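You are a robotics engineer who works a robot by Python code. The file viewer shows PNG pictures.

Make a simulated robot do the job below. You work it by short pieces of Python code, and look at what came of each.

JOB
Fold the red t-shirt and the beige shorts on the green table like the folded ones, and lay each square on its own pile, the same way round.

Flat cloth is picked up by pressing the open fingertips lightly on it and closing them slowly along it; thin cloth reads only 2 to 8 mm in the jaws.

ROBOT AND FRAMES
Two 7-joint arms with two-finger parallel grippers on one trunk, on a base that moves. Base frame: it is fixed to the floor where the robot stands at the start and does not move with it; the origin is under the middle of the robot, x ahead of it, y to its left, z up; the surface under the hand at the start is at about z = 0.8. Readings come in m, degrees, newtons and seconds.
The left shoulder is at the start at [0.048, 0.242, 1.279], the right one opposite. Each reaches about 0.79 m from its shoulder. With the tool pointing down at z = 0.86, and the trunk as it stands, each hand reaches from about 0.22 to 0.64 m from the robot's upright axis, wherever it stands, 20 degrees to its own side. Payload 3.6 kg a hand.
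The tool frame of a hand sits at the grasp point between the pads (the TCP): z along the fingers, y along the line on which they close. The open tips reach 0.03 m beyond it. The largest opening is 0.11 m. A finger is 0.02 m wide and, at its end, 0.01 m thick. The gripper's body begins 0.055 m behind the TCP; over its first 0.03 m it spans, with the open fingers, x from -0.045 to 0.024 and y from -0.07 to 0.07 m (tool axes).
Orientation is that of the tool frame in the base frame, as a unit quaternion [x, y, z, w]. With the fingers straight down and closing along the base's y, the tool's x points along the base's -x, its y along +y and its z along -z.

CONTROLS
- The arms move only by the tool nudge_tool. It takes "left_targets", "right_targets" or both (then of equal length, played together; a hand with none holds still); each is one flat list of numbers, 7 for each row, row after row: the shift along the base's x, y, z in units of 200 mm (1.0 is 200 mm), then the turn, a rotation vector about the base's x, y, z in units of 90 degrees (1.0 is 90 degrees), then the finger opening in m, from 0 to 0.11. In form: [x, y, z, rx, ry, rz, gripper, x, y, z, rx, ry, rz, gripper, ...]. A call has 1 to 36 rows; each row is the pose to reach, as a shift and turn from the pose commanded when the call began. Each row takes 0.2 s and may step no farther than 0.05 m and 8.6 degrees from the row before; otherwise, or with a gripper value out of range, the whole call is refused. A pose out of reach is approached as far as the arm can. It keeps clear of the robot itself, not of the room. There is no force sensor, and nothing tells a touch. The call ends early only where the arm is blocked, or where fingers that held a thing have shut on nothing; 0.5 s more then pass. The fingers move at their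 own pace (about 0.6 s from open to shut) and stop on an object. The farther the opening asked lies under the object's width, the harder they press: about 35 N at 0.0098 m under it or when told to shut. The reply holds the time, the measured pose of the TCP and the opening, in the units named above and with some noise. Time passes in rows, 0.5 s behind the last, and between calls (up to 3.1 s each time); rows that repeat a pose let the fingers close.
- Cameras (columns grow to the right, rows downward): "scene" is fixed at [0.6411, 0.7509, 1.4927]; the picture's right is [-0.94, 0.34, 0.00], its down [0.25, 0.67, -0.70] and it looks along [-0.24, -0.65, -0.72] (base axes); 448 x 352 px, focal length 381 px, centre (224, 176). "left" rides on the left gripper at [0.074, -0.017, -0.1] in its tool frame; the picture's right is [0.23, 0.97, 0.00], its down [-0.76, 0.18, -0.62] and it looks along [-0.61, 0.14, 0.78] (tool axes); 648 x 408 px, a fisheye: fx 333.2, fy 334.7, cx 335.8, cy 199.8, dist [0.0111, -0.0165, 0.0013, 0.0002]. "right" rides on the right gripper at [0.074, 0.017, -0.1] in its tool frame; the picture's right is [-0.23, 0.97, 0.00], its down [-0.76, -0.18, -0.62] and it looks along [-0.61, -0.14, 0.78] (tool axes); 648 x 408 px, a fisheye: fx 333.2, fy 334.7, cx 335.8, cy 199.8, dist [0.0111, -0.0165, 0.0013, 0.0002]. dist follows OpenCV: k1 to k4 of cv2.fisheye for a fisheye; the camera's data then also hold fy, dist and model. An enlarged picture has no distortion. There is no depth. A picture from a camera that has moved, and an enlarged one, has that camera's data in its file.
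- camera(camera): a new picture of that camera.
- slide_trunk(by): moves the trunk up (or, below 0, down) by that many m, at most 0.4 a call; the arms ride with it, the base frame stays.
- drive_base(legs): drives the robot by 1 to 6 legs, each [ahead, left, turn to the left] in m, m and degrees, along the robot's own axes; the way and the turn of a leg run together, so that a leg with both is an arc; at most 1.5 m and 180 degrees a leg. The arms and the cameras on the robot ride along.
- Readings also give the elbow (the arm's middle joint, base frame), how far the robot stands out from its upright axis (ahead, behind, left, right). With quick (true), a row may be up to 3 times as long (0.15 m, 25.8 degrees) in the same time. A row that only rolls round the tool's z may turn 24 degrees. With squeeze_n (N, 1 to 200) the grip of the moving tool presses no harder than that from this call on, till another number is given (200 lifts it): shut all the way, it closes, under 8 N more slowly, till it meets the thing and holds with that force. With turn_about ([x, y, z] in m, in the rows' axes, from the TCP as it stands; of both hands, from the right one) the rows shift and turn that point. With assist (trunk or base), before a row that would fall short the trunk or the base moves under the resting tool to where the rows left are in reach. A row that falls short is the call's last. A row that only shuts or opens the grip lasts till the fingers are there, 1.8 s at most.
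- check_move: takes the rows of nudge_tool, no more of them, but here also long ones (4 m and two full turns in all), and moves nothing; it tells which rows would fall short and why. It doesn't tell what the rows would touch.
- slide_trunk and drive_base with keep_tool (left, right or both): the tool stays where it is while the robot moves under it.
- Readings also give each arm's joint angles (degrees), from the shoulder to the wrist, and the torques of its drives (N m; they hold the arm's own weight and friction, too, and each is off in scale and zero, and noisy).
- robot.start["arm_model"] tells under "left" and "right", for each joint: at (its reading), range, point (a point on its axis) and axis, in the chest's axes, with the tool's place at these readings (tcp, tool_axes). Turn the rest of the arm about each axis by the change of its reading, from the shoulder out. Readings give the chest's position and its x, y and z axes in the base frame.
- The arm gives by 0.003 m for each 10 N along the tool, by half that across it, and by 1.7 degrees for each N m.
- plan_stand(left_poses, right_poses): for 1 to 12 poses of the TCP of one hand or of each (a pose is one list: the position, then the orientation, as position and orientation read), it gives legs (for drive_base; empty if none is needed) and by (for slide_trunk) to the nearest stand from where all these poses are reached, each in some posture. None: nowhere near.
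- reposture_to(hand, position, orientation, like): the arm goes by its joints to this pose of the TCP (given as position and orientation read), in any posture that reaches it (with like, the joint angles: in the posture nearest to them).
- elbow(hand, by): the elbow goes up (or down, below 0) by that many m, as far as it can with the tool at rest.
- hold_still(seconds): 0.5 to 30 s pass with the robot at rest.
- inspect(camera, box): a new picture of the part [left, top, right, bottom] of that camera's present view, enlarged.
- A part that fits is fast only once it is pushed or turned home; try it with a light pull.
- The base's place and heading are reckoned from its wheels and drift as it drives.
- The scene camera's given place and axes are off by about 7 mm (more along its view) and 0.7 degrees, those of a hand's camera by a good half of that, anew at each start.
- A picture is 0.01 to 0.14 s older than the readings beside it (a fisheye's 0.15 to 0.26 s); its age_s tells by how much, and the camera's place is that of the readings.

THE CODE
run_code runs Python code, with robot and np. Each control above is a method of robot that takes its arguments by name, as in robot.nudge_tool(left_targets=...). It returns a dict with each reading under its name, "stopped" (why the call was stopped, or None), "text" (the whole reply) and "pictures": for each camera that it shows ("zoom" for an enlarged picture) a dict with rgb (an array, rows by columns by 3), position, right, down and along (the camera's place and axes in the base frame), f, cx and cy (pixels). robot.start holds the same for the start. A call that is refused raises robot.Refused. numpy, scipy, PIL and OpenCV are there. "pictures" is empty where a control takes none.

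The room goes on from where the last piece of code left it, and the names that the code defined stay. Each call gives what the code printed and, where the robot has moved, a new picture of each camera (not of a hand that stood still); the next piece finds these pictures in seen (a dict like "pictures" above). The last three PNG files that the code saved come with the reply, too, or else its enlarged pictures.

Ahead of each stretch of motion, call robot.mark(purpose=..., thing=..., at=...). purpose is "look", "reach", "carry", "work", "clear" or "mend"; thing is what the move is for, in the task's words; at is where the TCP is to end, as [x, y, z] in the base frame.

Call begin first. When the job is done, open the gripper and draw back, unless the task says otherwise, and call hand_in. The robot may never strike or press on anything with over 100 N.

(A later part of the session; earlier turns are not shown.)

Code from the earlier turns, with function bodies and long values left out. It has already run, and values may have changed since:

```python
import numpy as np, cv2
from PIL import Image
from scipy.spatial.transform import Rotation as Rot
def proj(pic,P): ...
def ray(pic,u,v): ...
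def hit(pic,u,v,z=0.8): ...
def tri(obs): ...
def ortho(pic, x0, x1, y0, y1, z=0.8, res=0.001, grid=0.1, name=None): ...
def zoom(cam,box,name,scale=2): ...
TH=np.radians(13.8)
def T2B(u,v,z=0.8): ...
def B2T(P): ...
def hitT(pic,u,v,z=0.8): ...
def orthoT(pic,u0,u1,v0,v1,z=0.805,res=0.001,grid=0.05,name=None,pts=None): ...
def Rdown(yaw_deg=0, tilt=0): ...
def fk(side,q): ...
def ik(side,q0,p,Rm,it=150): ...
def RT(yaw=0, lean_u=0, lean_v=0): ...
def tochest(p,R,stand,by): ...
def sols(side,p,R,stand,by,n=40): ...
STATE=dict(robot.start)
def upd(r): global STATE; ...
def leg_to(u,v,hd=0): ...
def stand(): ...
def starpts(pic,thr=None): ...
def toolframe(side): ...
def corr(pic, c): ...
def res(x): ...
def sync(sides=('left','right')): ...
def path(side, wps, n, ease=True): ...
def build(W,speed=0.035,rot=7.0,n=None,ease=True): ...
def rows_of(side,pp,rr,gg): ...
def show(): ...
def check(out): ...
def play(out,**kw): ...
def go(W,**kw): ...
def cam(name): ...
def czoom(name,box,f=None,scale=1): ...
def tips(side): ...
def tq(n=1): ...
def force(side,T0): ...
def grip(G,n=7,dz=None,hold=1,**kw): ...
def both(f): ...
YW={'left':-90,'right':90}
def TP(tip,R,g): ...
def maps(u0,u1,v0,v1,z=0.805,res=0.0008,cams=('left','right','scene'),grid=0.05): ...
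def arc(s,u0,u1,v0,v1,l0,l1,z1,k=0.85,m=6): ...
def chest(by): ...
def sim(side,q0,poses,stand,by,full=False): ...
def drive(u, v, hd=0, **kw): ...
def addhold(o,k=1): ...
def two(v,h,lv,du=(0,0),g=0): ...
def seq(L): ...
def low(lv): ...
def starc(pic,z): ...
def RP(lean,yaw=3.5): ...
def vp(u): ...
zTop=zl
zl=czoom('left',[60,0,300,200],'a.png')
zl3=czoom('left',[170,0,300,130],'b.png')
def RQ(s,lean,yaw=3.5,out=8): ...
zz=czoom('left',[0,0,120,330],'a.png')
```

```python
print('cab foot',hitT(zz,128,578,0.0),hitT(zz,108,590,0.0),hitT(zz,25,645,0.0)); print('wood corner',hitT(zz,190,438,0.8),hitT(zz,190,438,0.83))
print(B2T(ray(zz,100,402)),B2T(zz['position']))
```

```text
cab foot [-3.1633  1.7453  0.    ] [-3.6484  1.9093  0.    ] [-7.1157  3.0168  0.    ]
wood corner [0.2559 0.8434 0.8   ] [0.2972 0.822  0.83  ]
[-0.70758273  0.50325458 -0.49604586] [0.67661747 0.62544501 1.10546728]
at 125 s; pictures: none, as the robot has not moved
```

```python
robot.mark(purpose='mend',thing='red t-shirt',at=list(T2B(0.39,0.742,0.89)))
r=drive(-0.05,0.68)
W={'left':[TP((0.44,0.83,0.975),RT(-115,10,-3),0.05),TP((0.368,0.75,0.935),RQ('left',30),0.05)],'right':[TP((0.40,0.54,0.975),RT(92,15,4),0.05),TP((0.374,0.622,0.935),RQ('right',30),0.05)]}
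o=build(W,speed=0.03); c=check(o)
if 'every row' in c['text']:
    r=play(o); T0=tq()
    zl=czoom('left',[200,0,560,230],'a.png'); zr=czoom('right',[110,0,470,240],'b.png')
    a=orthoT(zl,0.33,0.66,0.55,0.83,z=0.88,res=0.0005,grid=0.02,pts=tips('left')); b=orthoT(zr,0.33,0.66,0.55,0.83,z=0.88,res=0.0005,grid=0.02,pts=tips('right'))
    Image.fromarray(np.hstack([a,b])).save('c.png')
```

```text
stand [-0.049  0.686 -0.1  ]
left [0.5196 0.8956 1.0057] dev mm [0. 0. 0.] rot 0.0 w 0.0515 q [84.5, 29.1, -88.4, 67.9, 114.7, -101.2, -79.9] tq [18.84, 0.43, 5.76, 0.02, 0.01, -0.02, 0.06]
right [0.4175 0.4453 1.0309] dev mm [0. 0. 0.] rot 0.0 w 0.0512 q [72.1, 46.7, -70.6, 102.5, 115.2, -117.7, 2.3] tq [20.54, 0.61, 9.04, 2.09, 0.18, 0.28, -0.28]
t 127.3 chest z 1.2803
12 rows; every row is in reach
["left joints allow a turn about the tool's z of: [240.0, -190.0]", "right joints allow a turn about the tool's z of: [200.0, -240.0]"]
left [0.3525 0.7539 0.9611] dev mm [-0.4  0.6  0.4] rot 0.4 w 0.0515 q [72.9, 30.4, -100.0, 123.1, 61.1, -97.1, 40.8] tq [12.87, 0.1, 5.64, 1.87, -0.42, -0.03, -0.03]
right [0.3585 0.6183 0.961 ] dev mm [-0.9  1.4  0.3] rot 0.3 w 0.0512 q [53.7, 32.0, -78.6, 122.5, 58.6, -102.2, 20.2] tq [16.55, -1.11, 7.52, 4.77, -0.4, 0.07, -0.22]
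t 130.2 chest z 1.2803
at 130 s; pictures: scene, right, left, a.png, b.png, c.png
```

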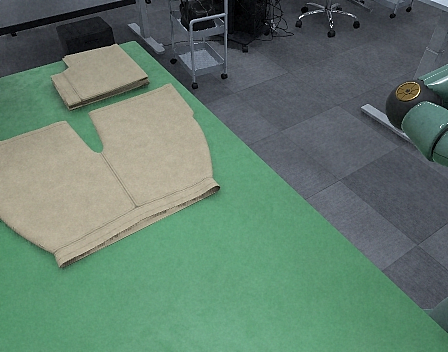

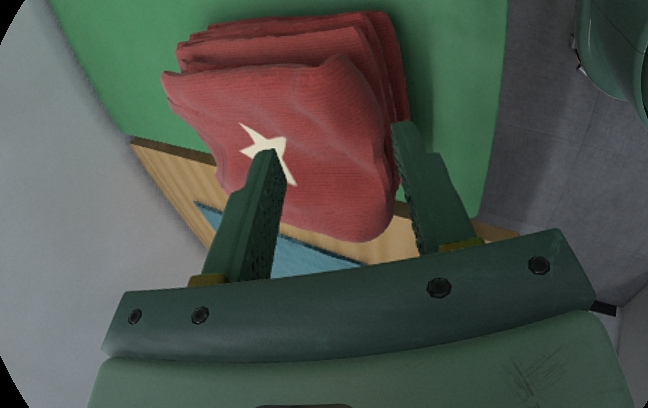

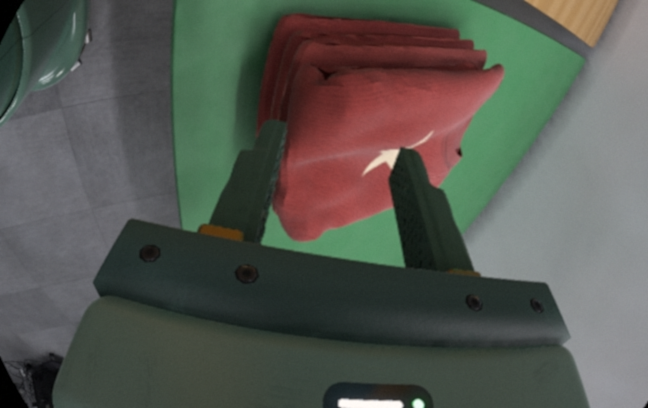

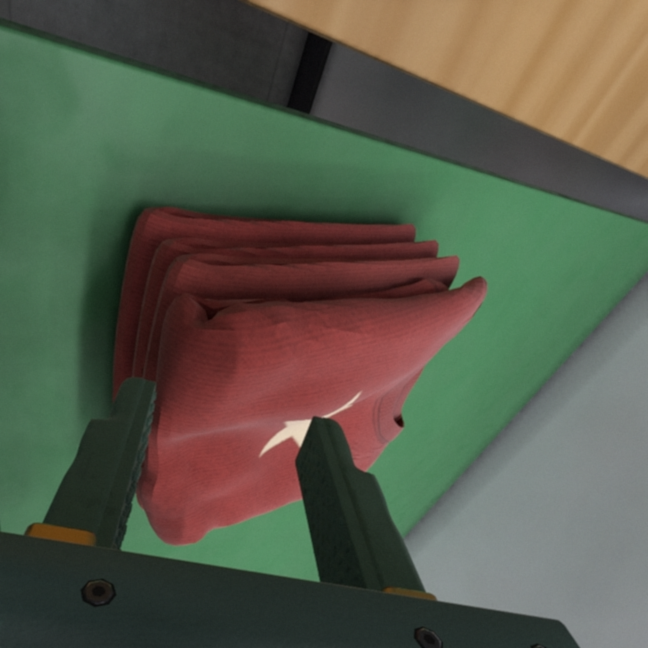

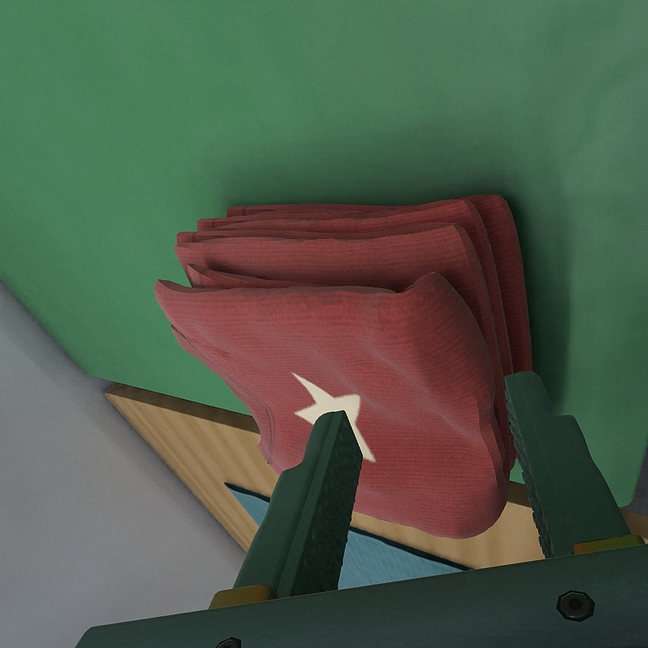

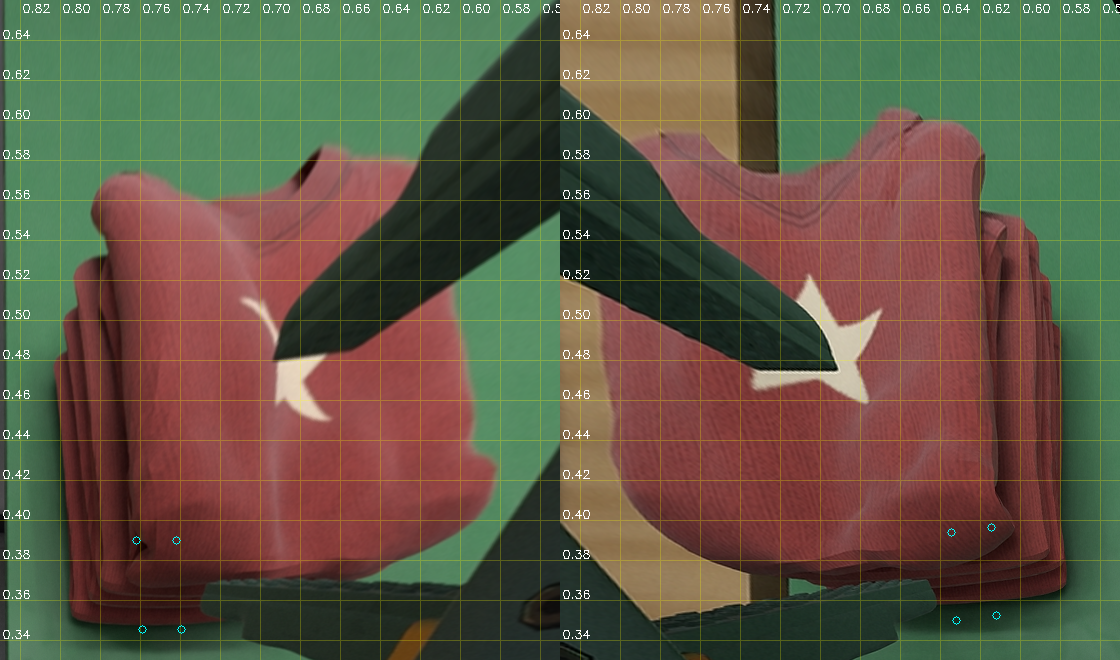

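```python
zA=czoom('left',[380,15,520,130],'a.png'); zB=czoom('right',[145,15,270,130],'b.png'); zC=czoom('left',[250,10,390,140],None); zD=czoom('right',[290,5,420,140],None)
Image.fromarray(np.hstack([zC['rgb'],zD['rgb']])).save('c.png')
```

```text
at 130 s; pictures: a.png, b.png, c.png
```

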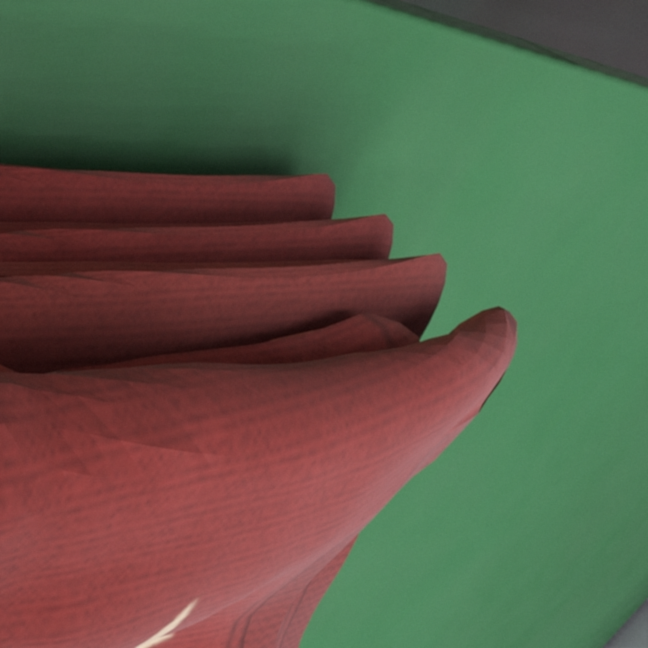

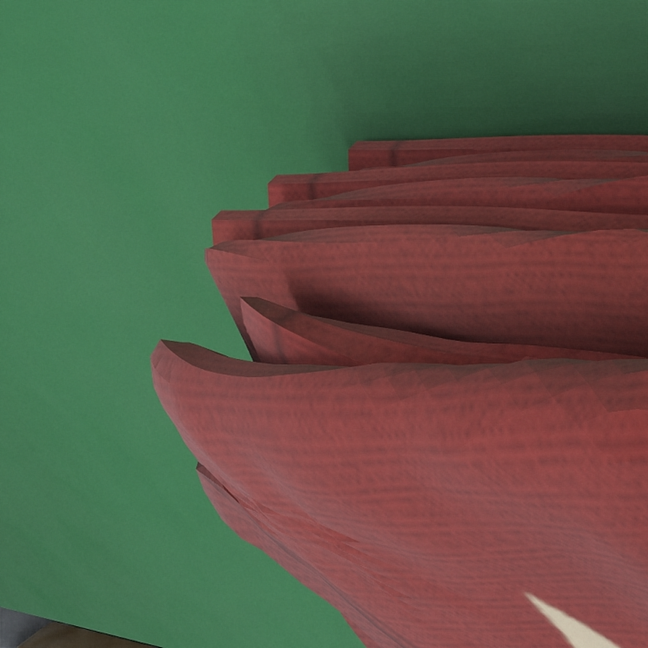

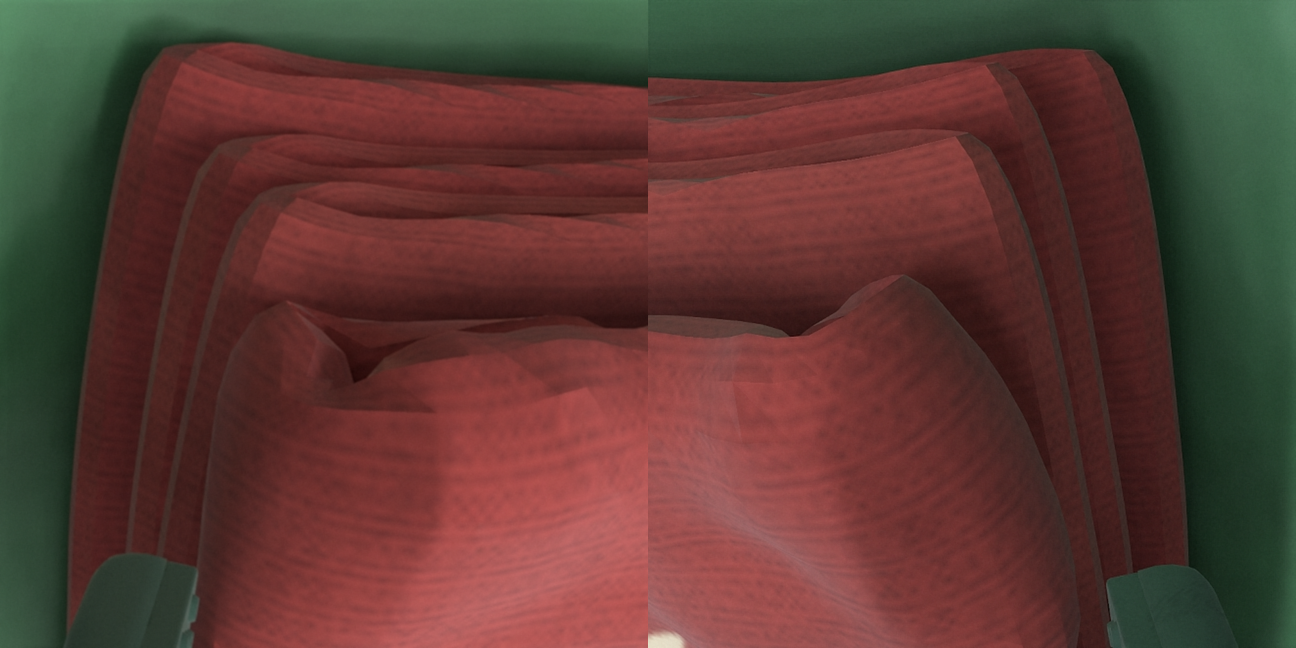

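```python
for nm,pic,p,zz_ in (('pile FL',zC,(297,197),(0.85,0.855)),('pile FR',zD,(957-648,137),(0.85,0.855)),('pile bottom FL',zC,(150,65),(0.805,0.81)),('pile bottom FR',zD,(1110-648,70),(0.805,0.81)),
  ('pile SL',zA,(442,256),(0.84,0.85)),('pile SR',zB,(207,249),(0.84,0.85)),('hem L',zA,(405,325),(0.855,0.865)),('hem R',zB,(241,298),(0.855,0.865)),('my SL',zA,(512,315),(0.865,0.88)),('my SR',zB,(161,341),(0.865,0.88)),
  ('my nose L',zC,(288,301),(0.865,0.875,0.885)),('my nose R',zD,(900-648,275),(0.865,0.875,0.885))):
    print(nm,[tuple(map(float,hitT(pic,*p,z))) for z in zz_])
print(B2T(zl['position']),B2T(zr['position']))
for nm,a,b in (('noseR',(190,543),(433,272)),('noseL',(186,293),(478,535)),('star br',(259,457),(359,394)),('collar R',(403,420),(172,327))):
    P,e=tri([(zl,*a),(zr,*b)]); print(nm,B2T(P).round(4),round(e[0],4))
```

```text
pile FL [(0.3891, 0.7678, 0.85), (0.3862, 0.7698, 0.855)]
pile FR [(0.4021, 0.5982, 0.85), (0.3994, 0.5962, 0.855)]
pile bottom FL [(0.3841, 0.7676, 0.805), (0.3819, 0.7692, 0.81)]
pile bottom FR [(0.3973, 0.6059, 0.805), (0.3953, 0.6041, 0.81)]
pile SL [(0.5875, 0.7802, 0.84), (0.5715, 0.7835, 0.85)]
pile SR [(0.6148, 0.6174, 0.84), (0.5983, 0.6126, 0.85)]
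hem L [(0.5658, 0.7688, 0.855), (0.5496, 0.7729, 0.865)]
hem R [(0.5878, 0.6209, 0.855), (0.5715, 0.6155, 0.865)]
my SL [(0.5888, 0.7775, 0.865), (0.561, 0.7833, 0.88)]
my SR [(0.6116, 0.6275, 0.865), (0.5833, 0.6182, 0.88)]
my nose L [(0.3826, 0.7598, 0.865), (0.3766, 0.7648, 0.875), (0.3707, 0.7697, 0.885)]
my nose R [(0.4059, 0.6108, 0.865), (0.3997, 0.6057, 0.875), (0.3935, 0.6005, 0.885)]
[0.28576276 0.84084565 1.02840144] [0.30581002 0.52686421 1.02717993]
noseR [0.4035 0.6032 0.887 ] 0.0092
noseL [0.3822 0.767  0.8845] 0.0096
star br [0.4488 0.6681 0.8852] 0.0027
collar R [0.6163 0.6582 0.8671] 0.005
at 130 s; pictures: none, as the robot has not moved
```

```python
o=build({'left':[TP((0.374,0.743,0.902),RQ('left',35),0.052),TP((0.3965,0.742,0.869),RQ('left',35),0.052)],'right':[TP((0.381,0.628,0.903),RQ('right',35),0.052),TP((0.4045,0.629,0.871),RQ('right',35),0.052)]},speed=0.018)
c=check(o)
if 'every row' in c['text']:
    r=play(o); print([force(s,T0) for s in('left','right')])
    zl=czoom('left',[220,20,480,230],'a.png'); zr=czoom('right',[200,20,460,230],'b.png')
```

```text
5 rows; every row is in reach
["left joints allow a turn about the tool's z of: [240.0, -200.0]", "right joints allow a turn about the tool's z of: [180.0, -240.0]"]
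left [0.3789 0.7461 0.8936] dev mm [-0.3  0.9  0.3] rot 0.2 w 0.0515 q [66.8, 26.5, -104.8, 110.3, 44.1, -86.3, 38.2] tq [12.4, 0.09, 5.48, 2.75, -0.65, -0.12, 0.02]
right [0.3869 0.6252 0.896 ] dev mm [-0.9  1.4  0.7] rot 0.2 w 0.0512 q [49.3, 29.5, -82.8, 109.9, 40.4, -86.0, 13.6] tq [16.92, -1.03, 7.23, 5.64, -0.63, 0.09, -0.21]
t 131.6 chest z 1.2801
[0.3, -0.8]
at 132 s; pictures: scene, right, left, a.png, b.png
```

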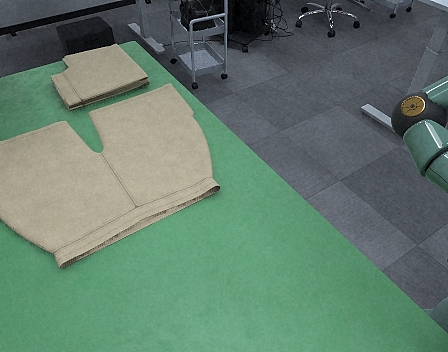

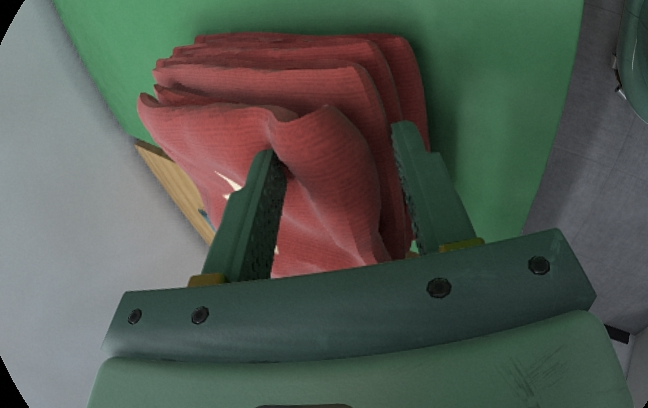

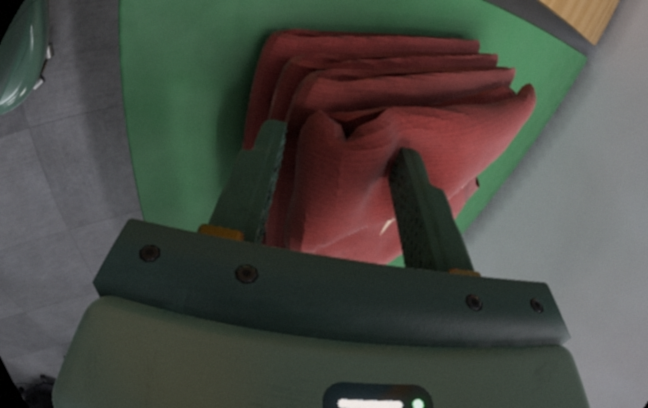

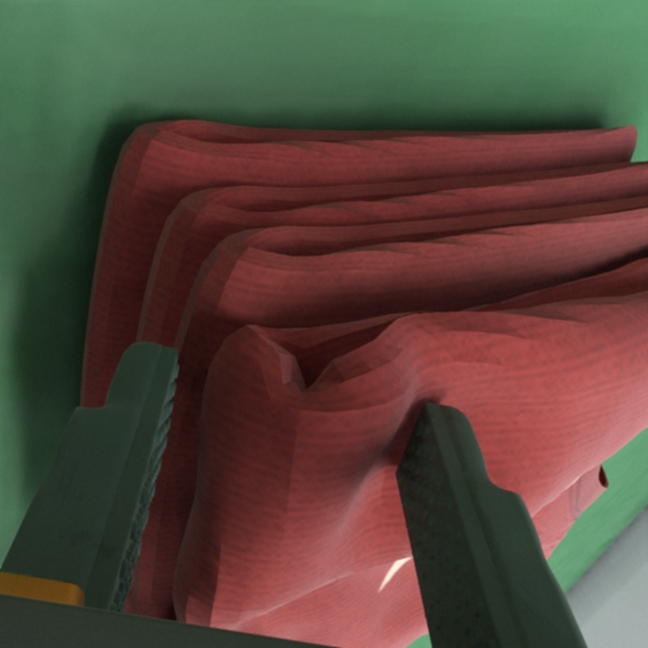

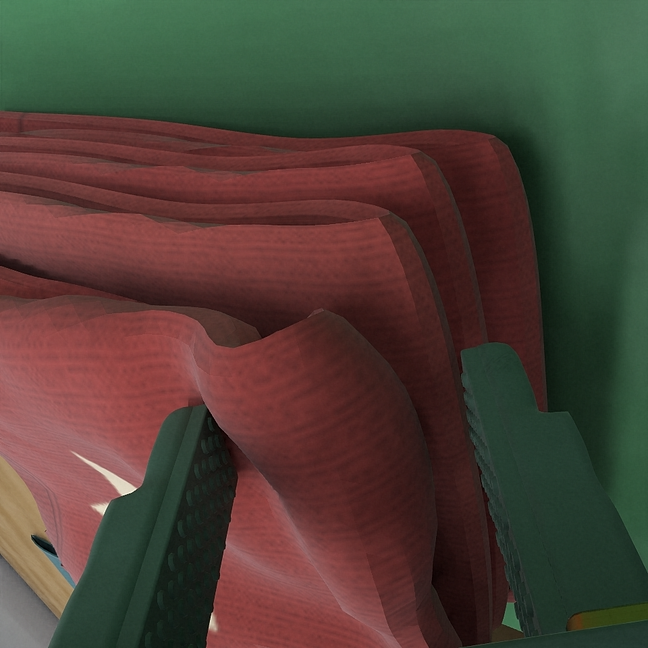

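```python
o=build({'left':[TP((0.4055,0.742,0.869),RQ('left',35),0.0)],'right':[TP((0.4165,0.629,0.871),RQ('right',35),0.0)]},n=7,ease=False)
r=play(addhold(o)); print([force(s,T0) for s in('left','right')])
zl=czoom('left',[220,20,480,230],'a.png'); zr=czoom('right',[200,20,460,230],'b.png')
```

```text
["left joints allow a turn about the tool's z of: [240.0, -200.0]", "right joints allow a turn about the tool's z of: [180.0, -230.0]"]
left [0.3871 0.7456 0.8937] dev mm [-1.1  0.5  0.4] rot 0.2 w 0.0074 q [67.3, 26.1, -104.5, 108.7, 44.4, -85.2, 36.9] tq [12.07, -0.72, 5.2, 2.23, -0.33, -0.12, 0.06]
right [0.3988 0.6245 0.8974] dev mm [-1.   0.7  2.1] rot 0.4 w 0.0082 q [50.4, 29.0, -82.4, 107.9, 41.4, -84.8, 12.0] tq [15.88, -1.56, 6.2, 3.56, -0.33, 0.39, -0.23]
t 133.5 chest z 1.2803
[1.2, 2.7]
at 134 s; pictures: scene, right, left, a.png, b.png
```

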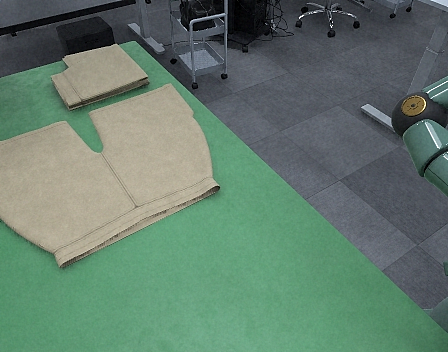

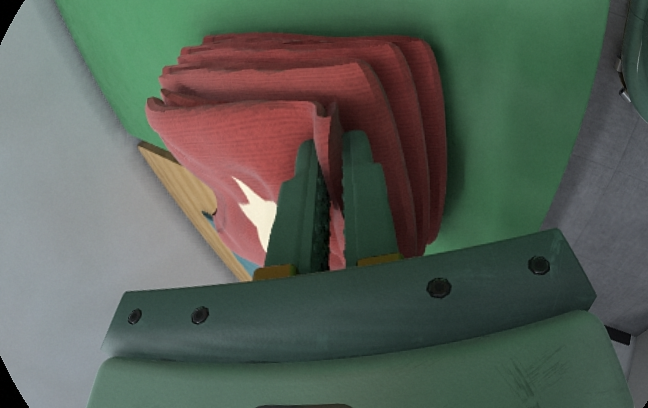

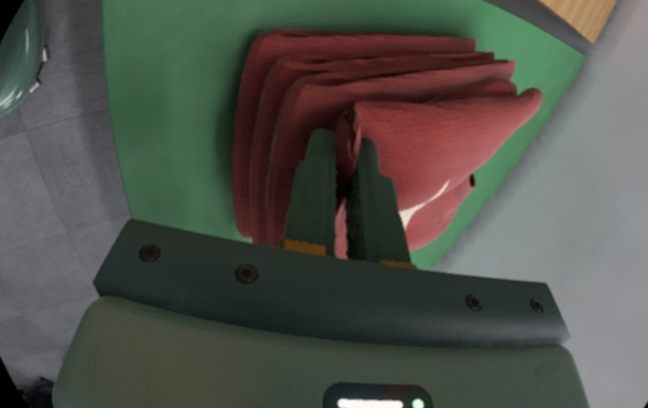

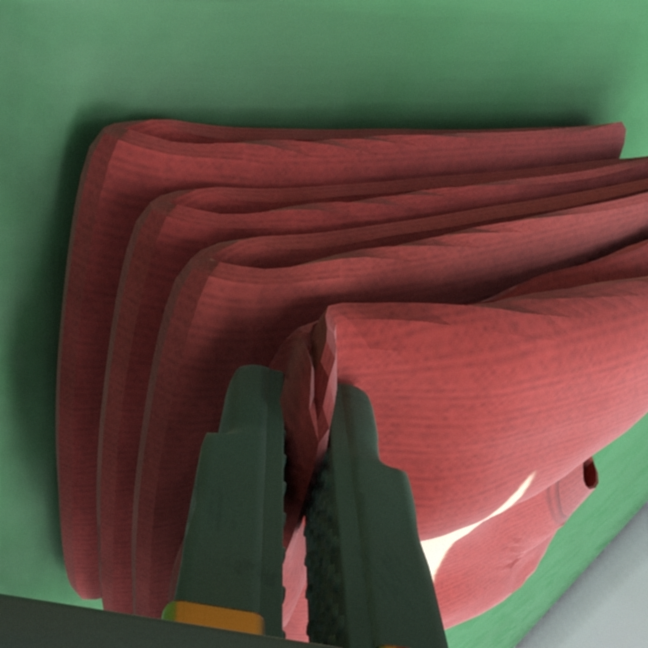

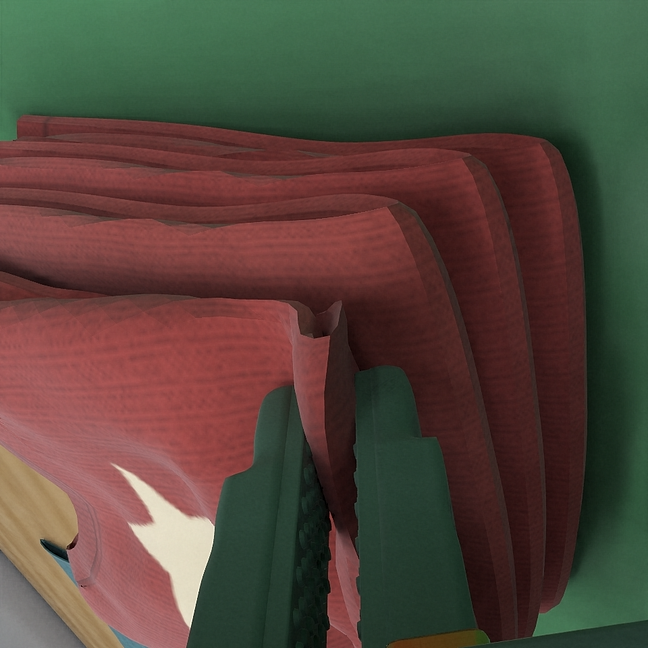

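```python
def pair(u,z,l,half,g=0,dv=0,yaw=3.5):
    vc=0.6855+dv+(u-0.41)*np.tan(np.radians(3.5)); a=np.radians(yaw)
    return {'left':TP((u-half*np.sin(a),vc+half*np.cos(a),z-0.001),RQ('left',l,yaw),g),'right':TP((u+half*np.sin(a),vc-half*np.cos(a),z+0.001),RQ('right',l,yaw),g)}
o=build(seq([pair(0.428,0.93,33,0.059),pair(0.48,1.0,26,0.061),pair(0.555,1.055,18,0.0615),pair(0.605,1.075,15,0.0615)]),speed=0.025)
c=check(o)
if 'every row' in c['text']:
    r=play(o)
    zl=czoom('left',[180,0,480,230],'a.png'); zr=czoom('right',[200,0,500,230],'b.png')
```

```text
15 rows; every row is in reach
["left joints allow a turn about the tool's z of: [150.0, -210.0]", "right joints allow a turn about the tool's z of: [200.0, -140.0]"]
left [0.593  0.7638 1.1025] dev mm [-0.3  1.3 -0.2] rot 0.1 w 0.0072 q [92.3, 11.0, -83.8, 53.4, 107.1, -92.0, -17.7] tq [19.72, -0.47, 5.37, 0.15, -0.14, 0.08, -0.02]
right [0.6009 0.6328 1.105 ] dev mm [-0.4  1.4  0.3] rot 0.2 w 0.0078 q [85.7, 3.1, -63.8, 44.5, 94.9, -101.3, -26.3] tq [28.43, -1.2, 5.5, 3.7, -0.31, 0.3, -0.15]
t 138.5 chest z 1.28
at 139 s; pictures: scene, right, left, a.png, b.png
```

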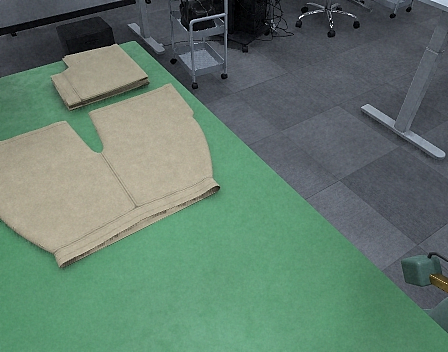

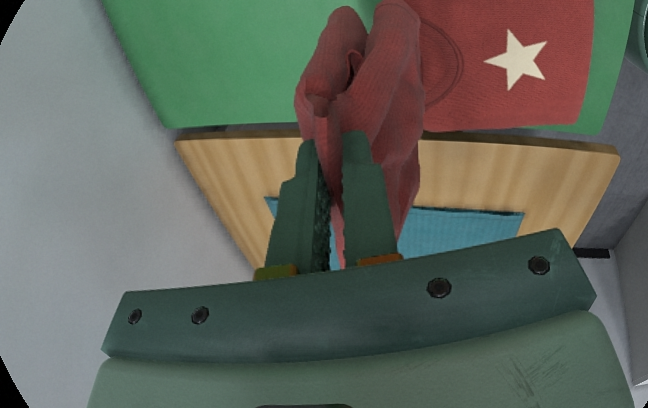

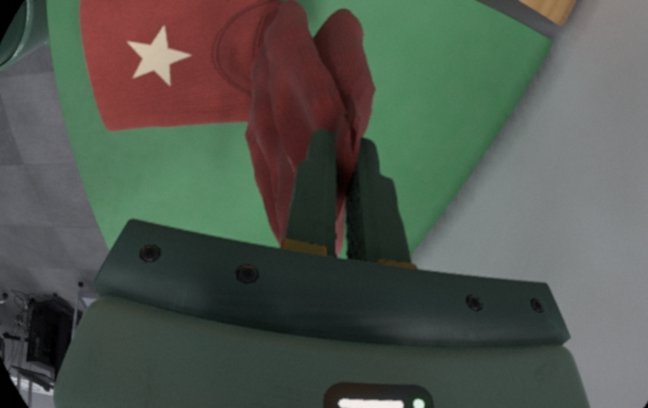

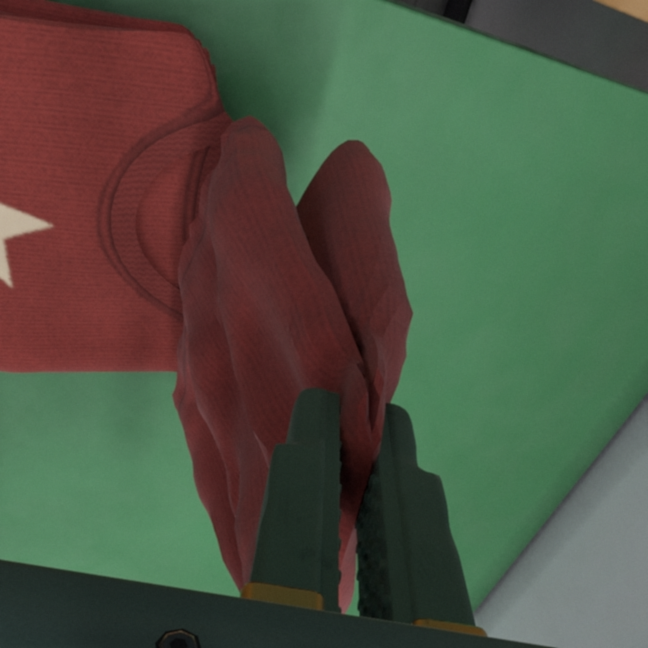

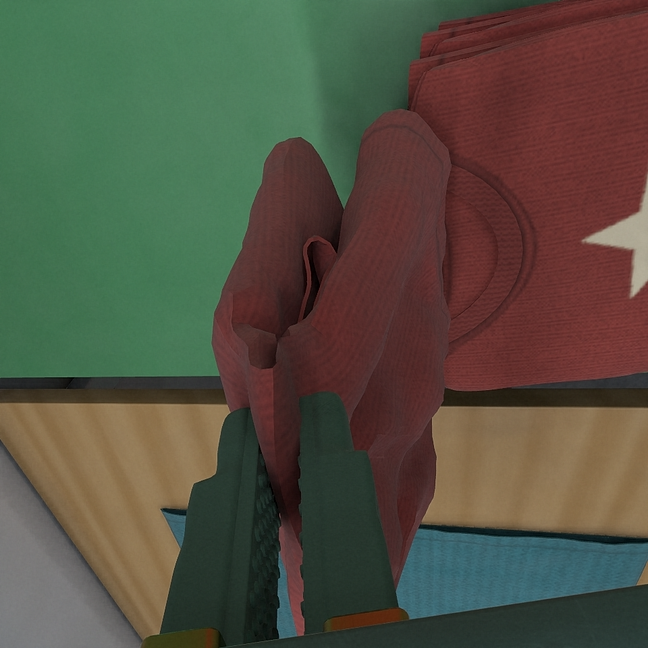

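```python
pL,pR=cam('left'),cam('right')
for z in (0.845,0.853,0.861): print(z,starc(pL,z),starc(pR,z))
a=orthoT(pL,0.33,0.66,0.55,0.83,z=0.853,res=0.0005,grid=0.02,pts=tips('left')); b=orthoT(pR,0.33,0.66,0.55,0.83,z=0.853,res=0.0005,grid=0.02,pts=tips('right'))
Image.fromarray(np.hstack([a,b])).save('c.png')
```

```text
0.845 [(np.float64(0.4716), np.float64(0.6875), np.float64(6.6), 7132)] [(np.float64(0.4713), np.float64(0.6948), np.float64(6.6), 7628)]
0.853 [(np.float64(0.4734), np.float64(0.6914), np.float64(6.6), 6800)] [(np.float64(0.4736), np.float64(0.6912), np.float64(6.6), 7278)]
0.861 [(np.float64(0.4751), np.float64(0.6953), np.float64(6.6), 6467)] [(np.float64(0.4759), np.float64(0.6876), np.float64(6.6), 6920)]
at 140 s; pictures: c.png
```

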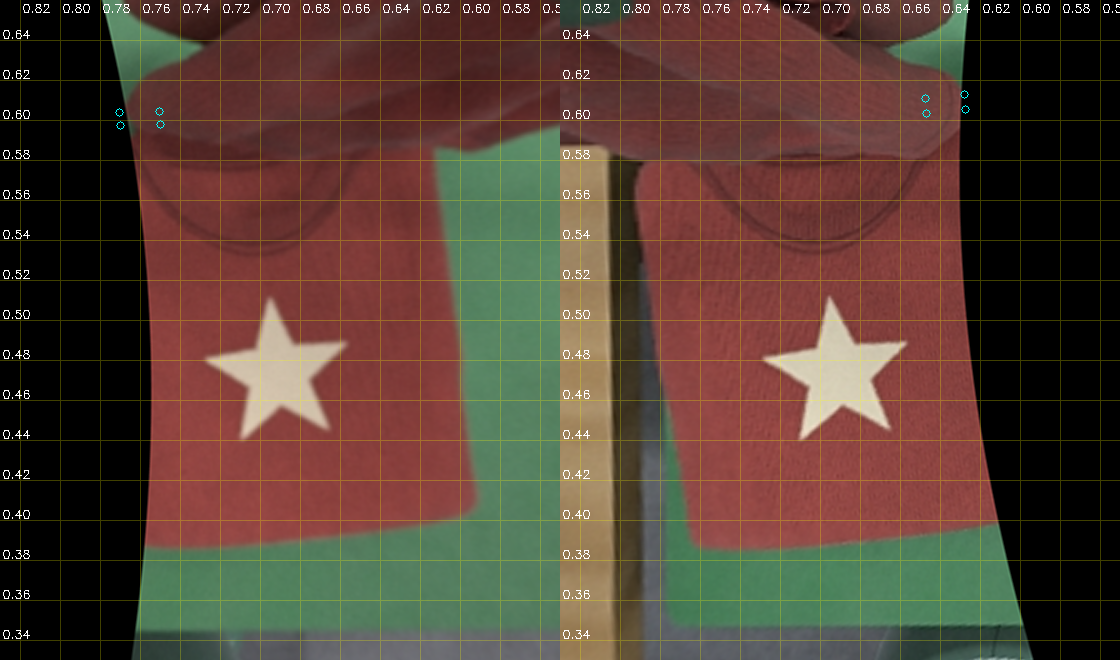

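```python
def pair(u,z,l,half,g=0,yaw=6.6):
    vc=0.6913+(u-0.4735)*np.tan(np.radians(6.6)); a=np.radians(yaw)
    return {'left':TP((u-half*np.sin(a),vc+half*np.cos(a),z-0.001),RQ('left',l,yaw),g),'right':TP((u+half*np.sin(a),vc-half*np.cos(a),z+0.002),RQ('right',l,yaw),g)}
o=build(seq([pair(0.607,1.052,16,0.064),pair(0.585,1.028,19,0.064),pair(0.522,1.0,27,0.064),pair(0.466,0.958,37,0.064),pair(0.428,0.91,46,0.064),pair(0.409,0.874,52,0.064)]),speed=0.02,rot=6)
c=check(o)
if 'every row' in c['text']:
    r=play(o)
    zl=czoom('left',[200,0,560,230],'a.png'); zr=czoom('right',[110,0,470,240],'b.png')
```

```text
19 rows; every row is in reach
["left joints allow a turn about the tool's z of: [260.0, -200.0]", "right joints allow a turn about the tool's z of: [180.0, -250.0]"]
left [0.3774 0.7495 0.8919] dev mm [-0.5  0.6  0.6] rot 0.4 w 0.007 q [63.3, 23.6, -111.5, 109.9, 27.3, -99.2, 54.3] tq [11.82, 1.15, 4.56, 2.24, -0.54, -0.65, -0.05]
right [0.3928 0.6156 0.8953] dev mm [-0.8  2.2  1. ] rot 0.1 w 0.0078 q [41.6, 33.0, -83.0, 110.9, 11.5, -75.1, 13.2] tq [14.62, 0.27, 6.49, 4.52, -1.05, -0.29, -0.25]
t 144.5 chest z 1.2809
at 145 s; pictures: scene, right, left, a.png, b.png
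```

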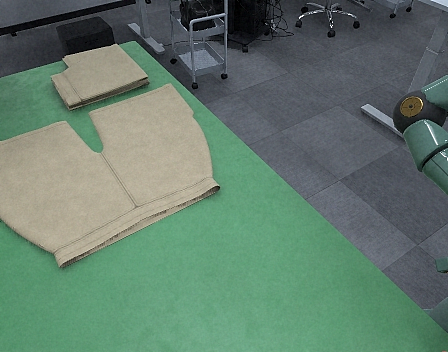

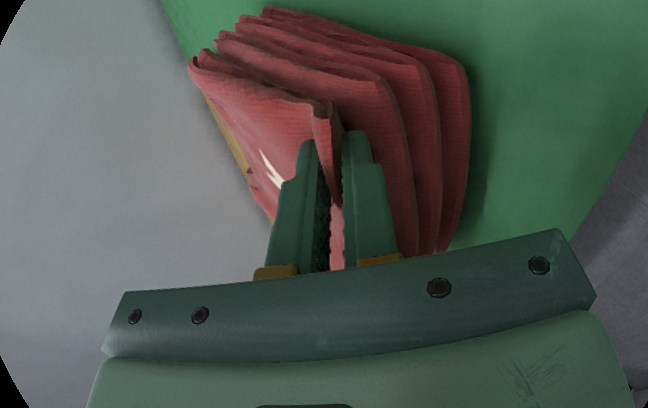

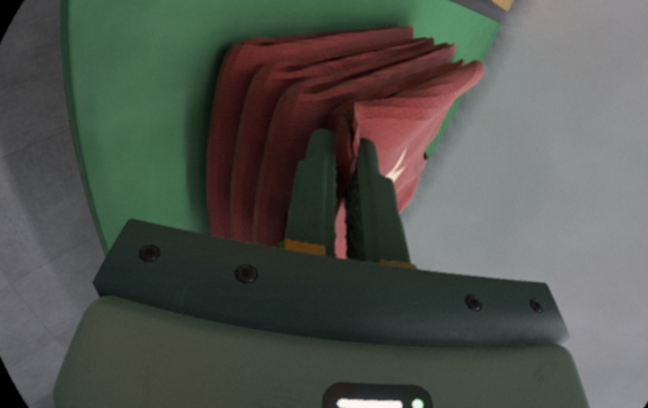

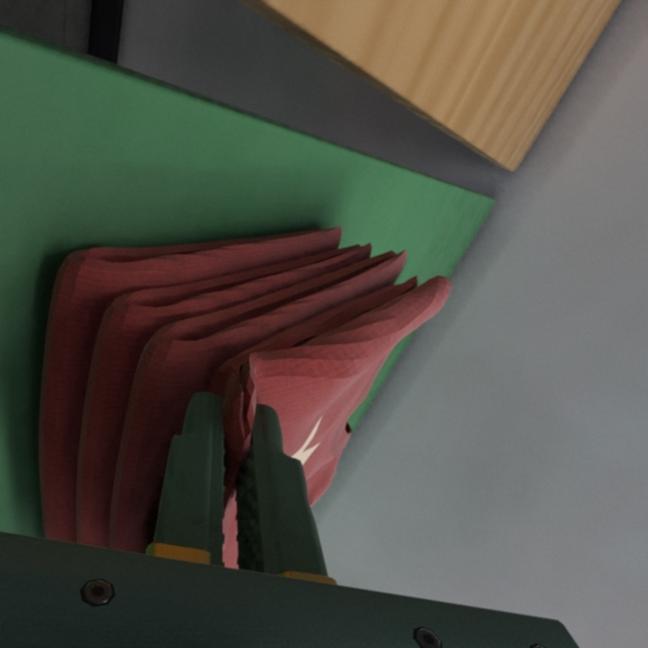

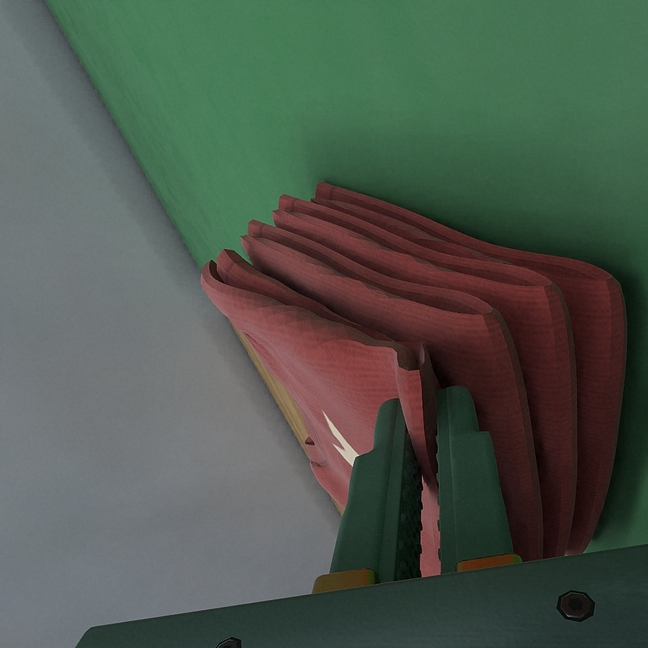

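```python
L=[pair(0.404,0.878,53,0.064,0.022),pair(0.385,0.881,52,0.064,0.028),pair(0.358,0.886,48,0.066,0.032),pair(0.352,0.93,32,0.075,0.04)]
L.append({'left':TP((0.42,0.80,1.0),RT(-90,8,-4),0.05),'right':TP((0.43,0.56,1.0),RT(90,8,4),0.05)})
o=build(seq(L),speed=0.025); c=check(o)
if 'every row' in c['text']:
    robot.mark(purpose='clear',thing='red t-shirt',at=list(T2B(0.42,0.80,1.03)))
    r=play(o)
    zl=czoom('left',[200,20,520,260],'a.png'); zr=czoom('right',[150,40,470,280],'b.png')
    a=orthoT(zl,0.33,0.66,0.55,0.83,z=0.878,res=0.0005,grid=0.02); b=orthoT(zr,0.33,0.66,0.55,0.83,z=0.878,res=0.0005,grid=0.02)
    Image.fromarray(np.hstack([a,b])).save('c.png')
```

```text
11 rows; every row is in reach
["left joints allow a turn about the tool's z of: [190.0, -160.0]", "right joints allow a turn about the tool's z of: [160.0, -190.0]"]
left [0.4154 0.8028 1.0302] dev mm [-0.4  0.7  0.6] rot 0.4 w 0.051 q [82.4, 34.4, -86.1, 105.3, 104.1, -99.8, 11.8] tq [14.84, 0.23, 6.23, 0.69, -0.23, 0.1, 0.09]
right [0.4257 0.5589 1.0307] dev mm [-0.1  1.   1.1] rot 0.2 w 0.0483 q [68.2, 32.1, -67.2, 103.3, 104.0, -117.2, 13.3] tq [21.28, -0.34, 8.37, 3.23, -0.13, 0.3, -0.17]
t 147.3 chest z 1.2806
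at 147 s; pictures: scene, right, left, a.png, b.png, c.png
```

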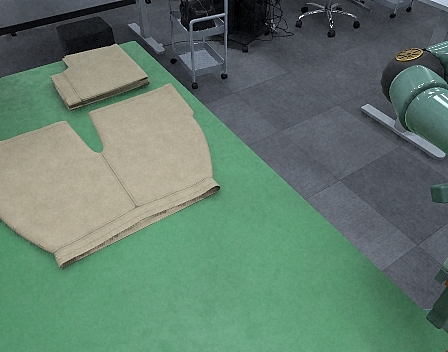

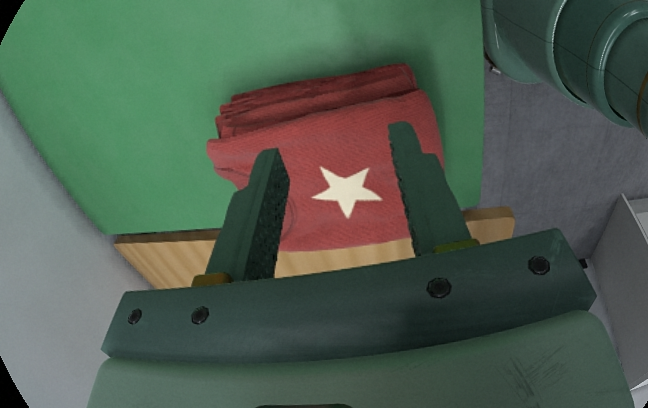

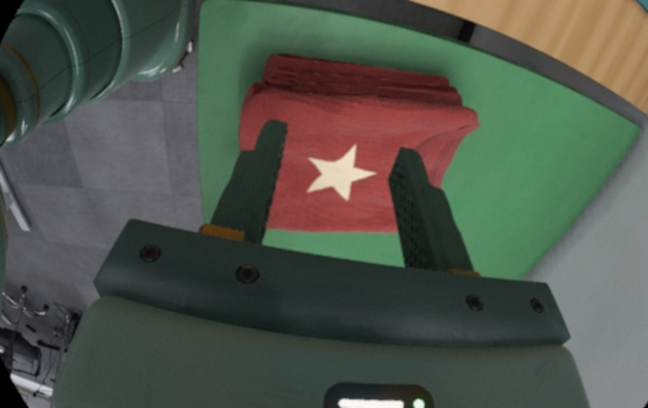

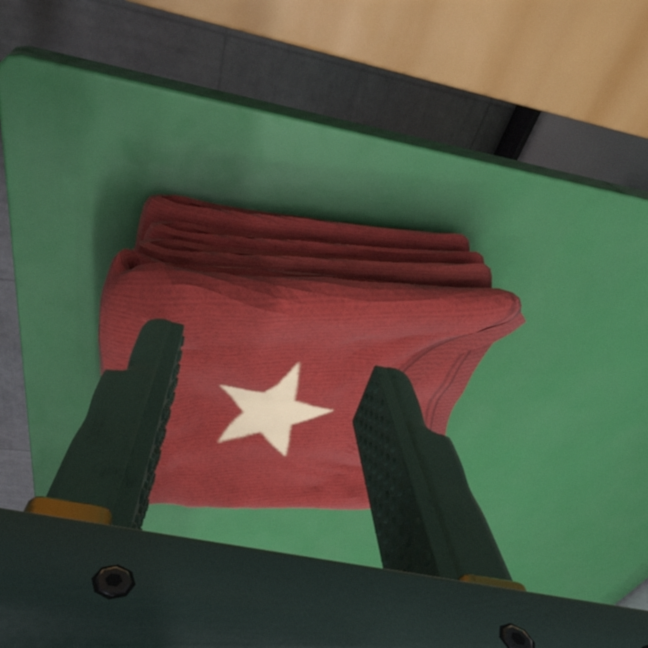

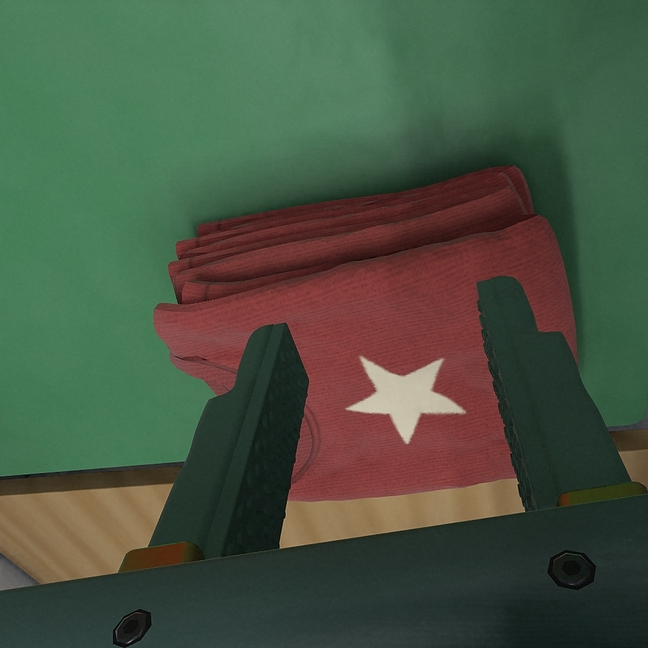

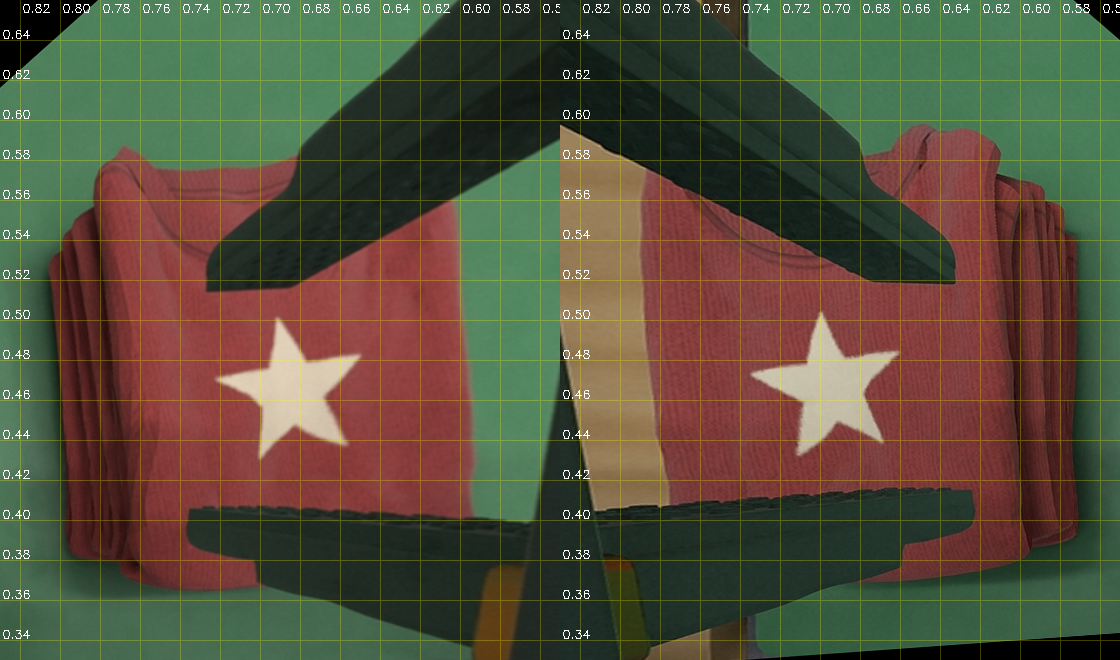

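```python
robot.mark(purpose='reach',thing='beige shorts',at=list(T2B(0.48,0.04,0.83)))
r=drive(-0.13,-0.185)
r=upd(robot.slide_trunk(by=-0.12)); sync(); show()
W={'left':[TP((0.40,0.0,0.90),RT(-90,6,-1),0.045),TP((0.478,0.04,0.875),RT(-90,3),0.045)],'right':[TP((0.355,-0.375,0.89),RT(90,6,1),0.045),TP((0.36,-0.405,0.875),RT(90,3),0.045)]}
o=build(W,speed=0.03); c=check(o)
if 'every row' in c['text']:
    r=play(o); T0=tq()
    zl=czoom('left',[150,0,520,240]); zr=czoom('right',[130,0,500,260])
    a=orthoT(zl,0.38,0.70,-0.10,0.12,z=0.806,res=0.0005,grid=0.02,pts=tips('left')); b=orthoT(zr,0.28,0.60,-0.50,-0.25,z=0.806,res=0.0005,grid=0.02,pts=tips('right'))
    Image.fromarray(np.hstack([a,b])).save('c.png')
```

```text
stand [-0.123 -0.202  1.3  ]
left [ 0.3416 -0.0769  1.0299] dev mm [0. 0. 0.] rot 0.0 w 0.051 q [82.3, 34.4, -86.1, 105.3, 104.0, -99.7, 11.8] tq [15.17, 0.06, 6.62, 0.56, -0.13, 0.08, 0.04]
right [ 0.3567 -0.3211  1.0304] dev mm [0. 0. 0.] rot 0.0 w 0.0483 q [68.2, 32.1, -67.2, 103.3, 103.9, -117.2, 13.3] tq [22.24, -1.08, 8.57, 3.16, -0.04, 0.22, -0.28]
t 153.2 chest z 1.2805
left [ 0.3408 -0.0768  0.9104] dev mm [0. 0. 0.] rot 0.0 w 0.051 q [90.7, 36.8, -90.6, 113.6, 103.4, -97.5, 17.5] tq [13.92, -0.5, 6.37, -0.09, -0.27, 0.13, -0.08]
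right [ 0.3563 -0.3207  0.9111] dev mm [0. 0. 0.] rot 0.0 w 0.0483 q [85.0, 37.4, -83.2, 111.7, 104.3, -104.0, 16.4] tq [20.7, -1.09, 8.66, 1.19, -0.23, 0.29, -0.3]
t 155.2 chest z 1.1617
8 rows; every row is in reach
["left joints allow a turn about the tool's z of: [160.0, -200.0]", "right joints allow a turn about the tool's z of: [170.0, -200.0]"]
left [0.4772 0.0405 0.9049] dev mm [ 0.8  0.5 -0.1] rot 0.1 w 0.0451 q [90.0, 33.9, -85.1, 73.4, 112.3, -102.0, -20.2] tq [17.28, -0.05, 6.1, -0.12, 0.0, 0.0, -0.04]
right [ 0.3591 -0.4048  0.9041] dev mm [ 0.7  0.2 -0.9] rot 0.3 w 0.0453 q [85.1, 47.8, -83.3, 110.5, 110.6, -106.6, 7.4] tq [19.96, -0.32, 8.75, 1.75, -0.03, 0.16, -0.15]
t 157.3 chest z 1.1615
at 157 s; pictures: scene, right, left, c.png
```

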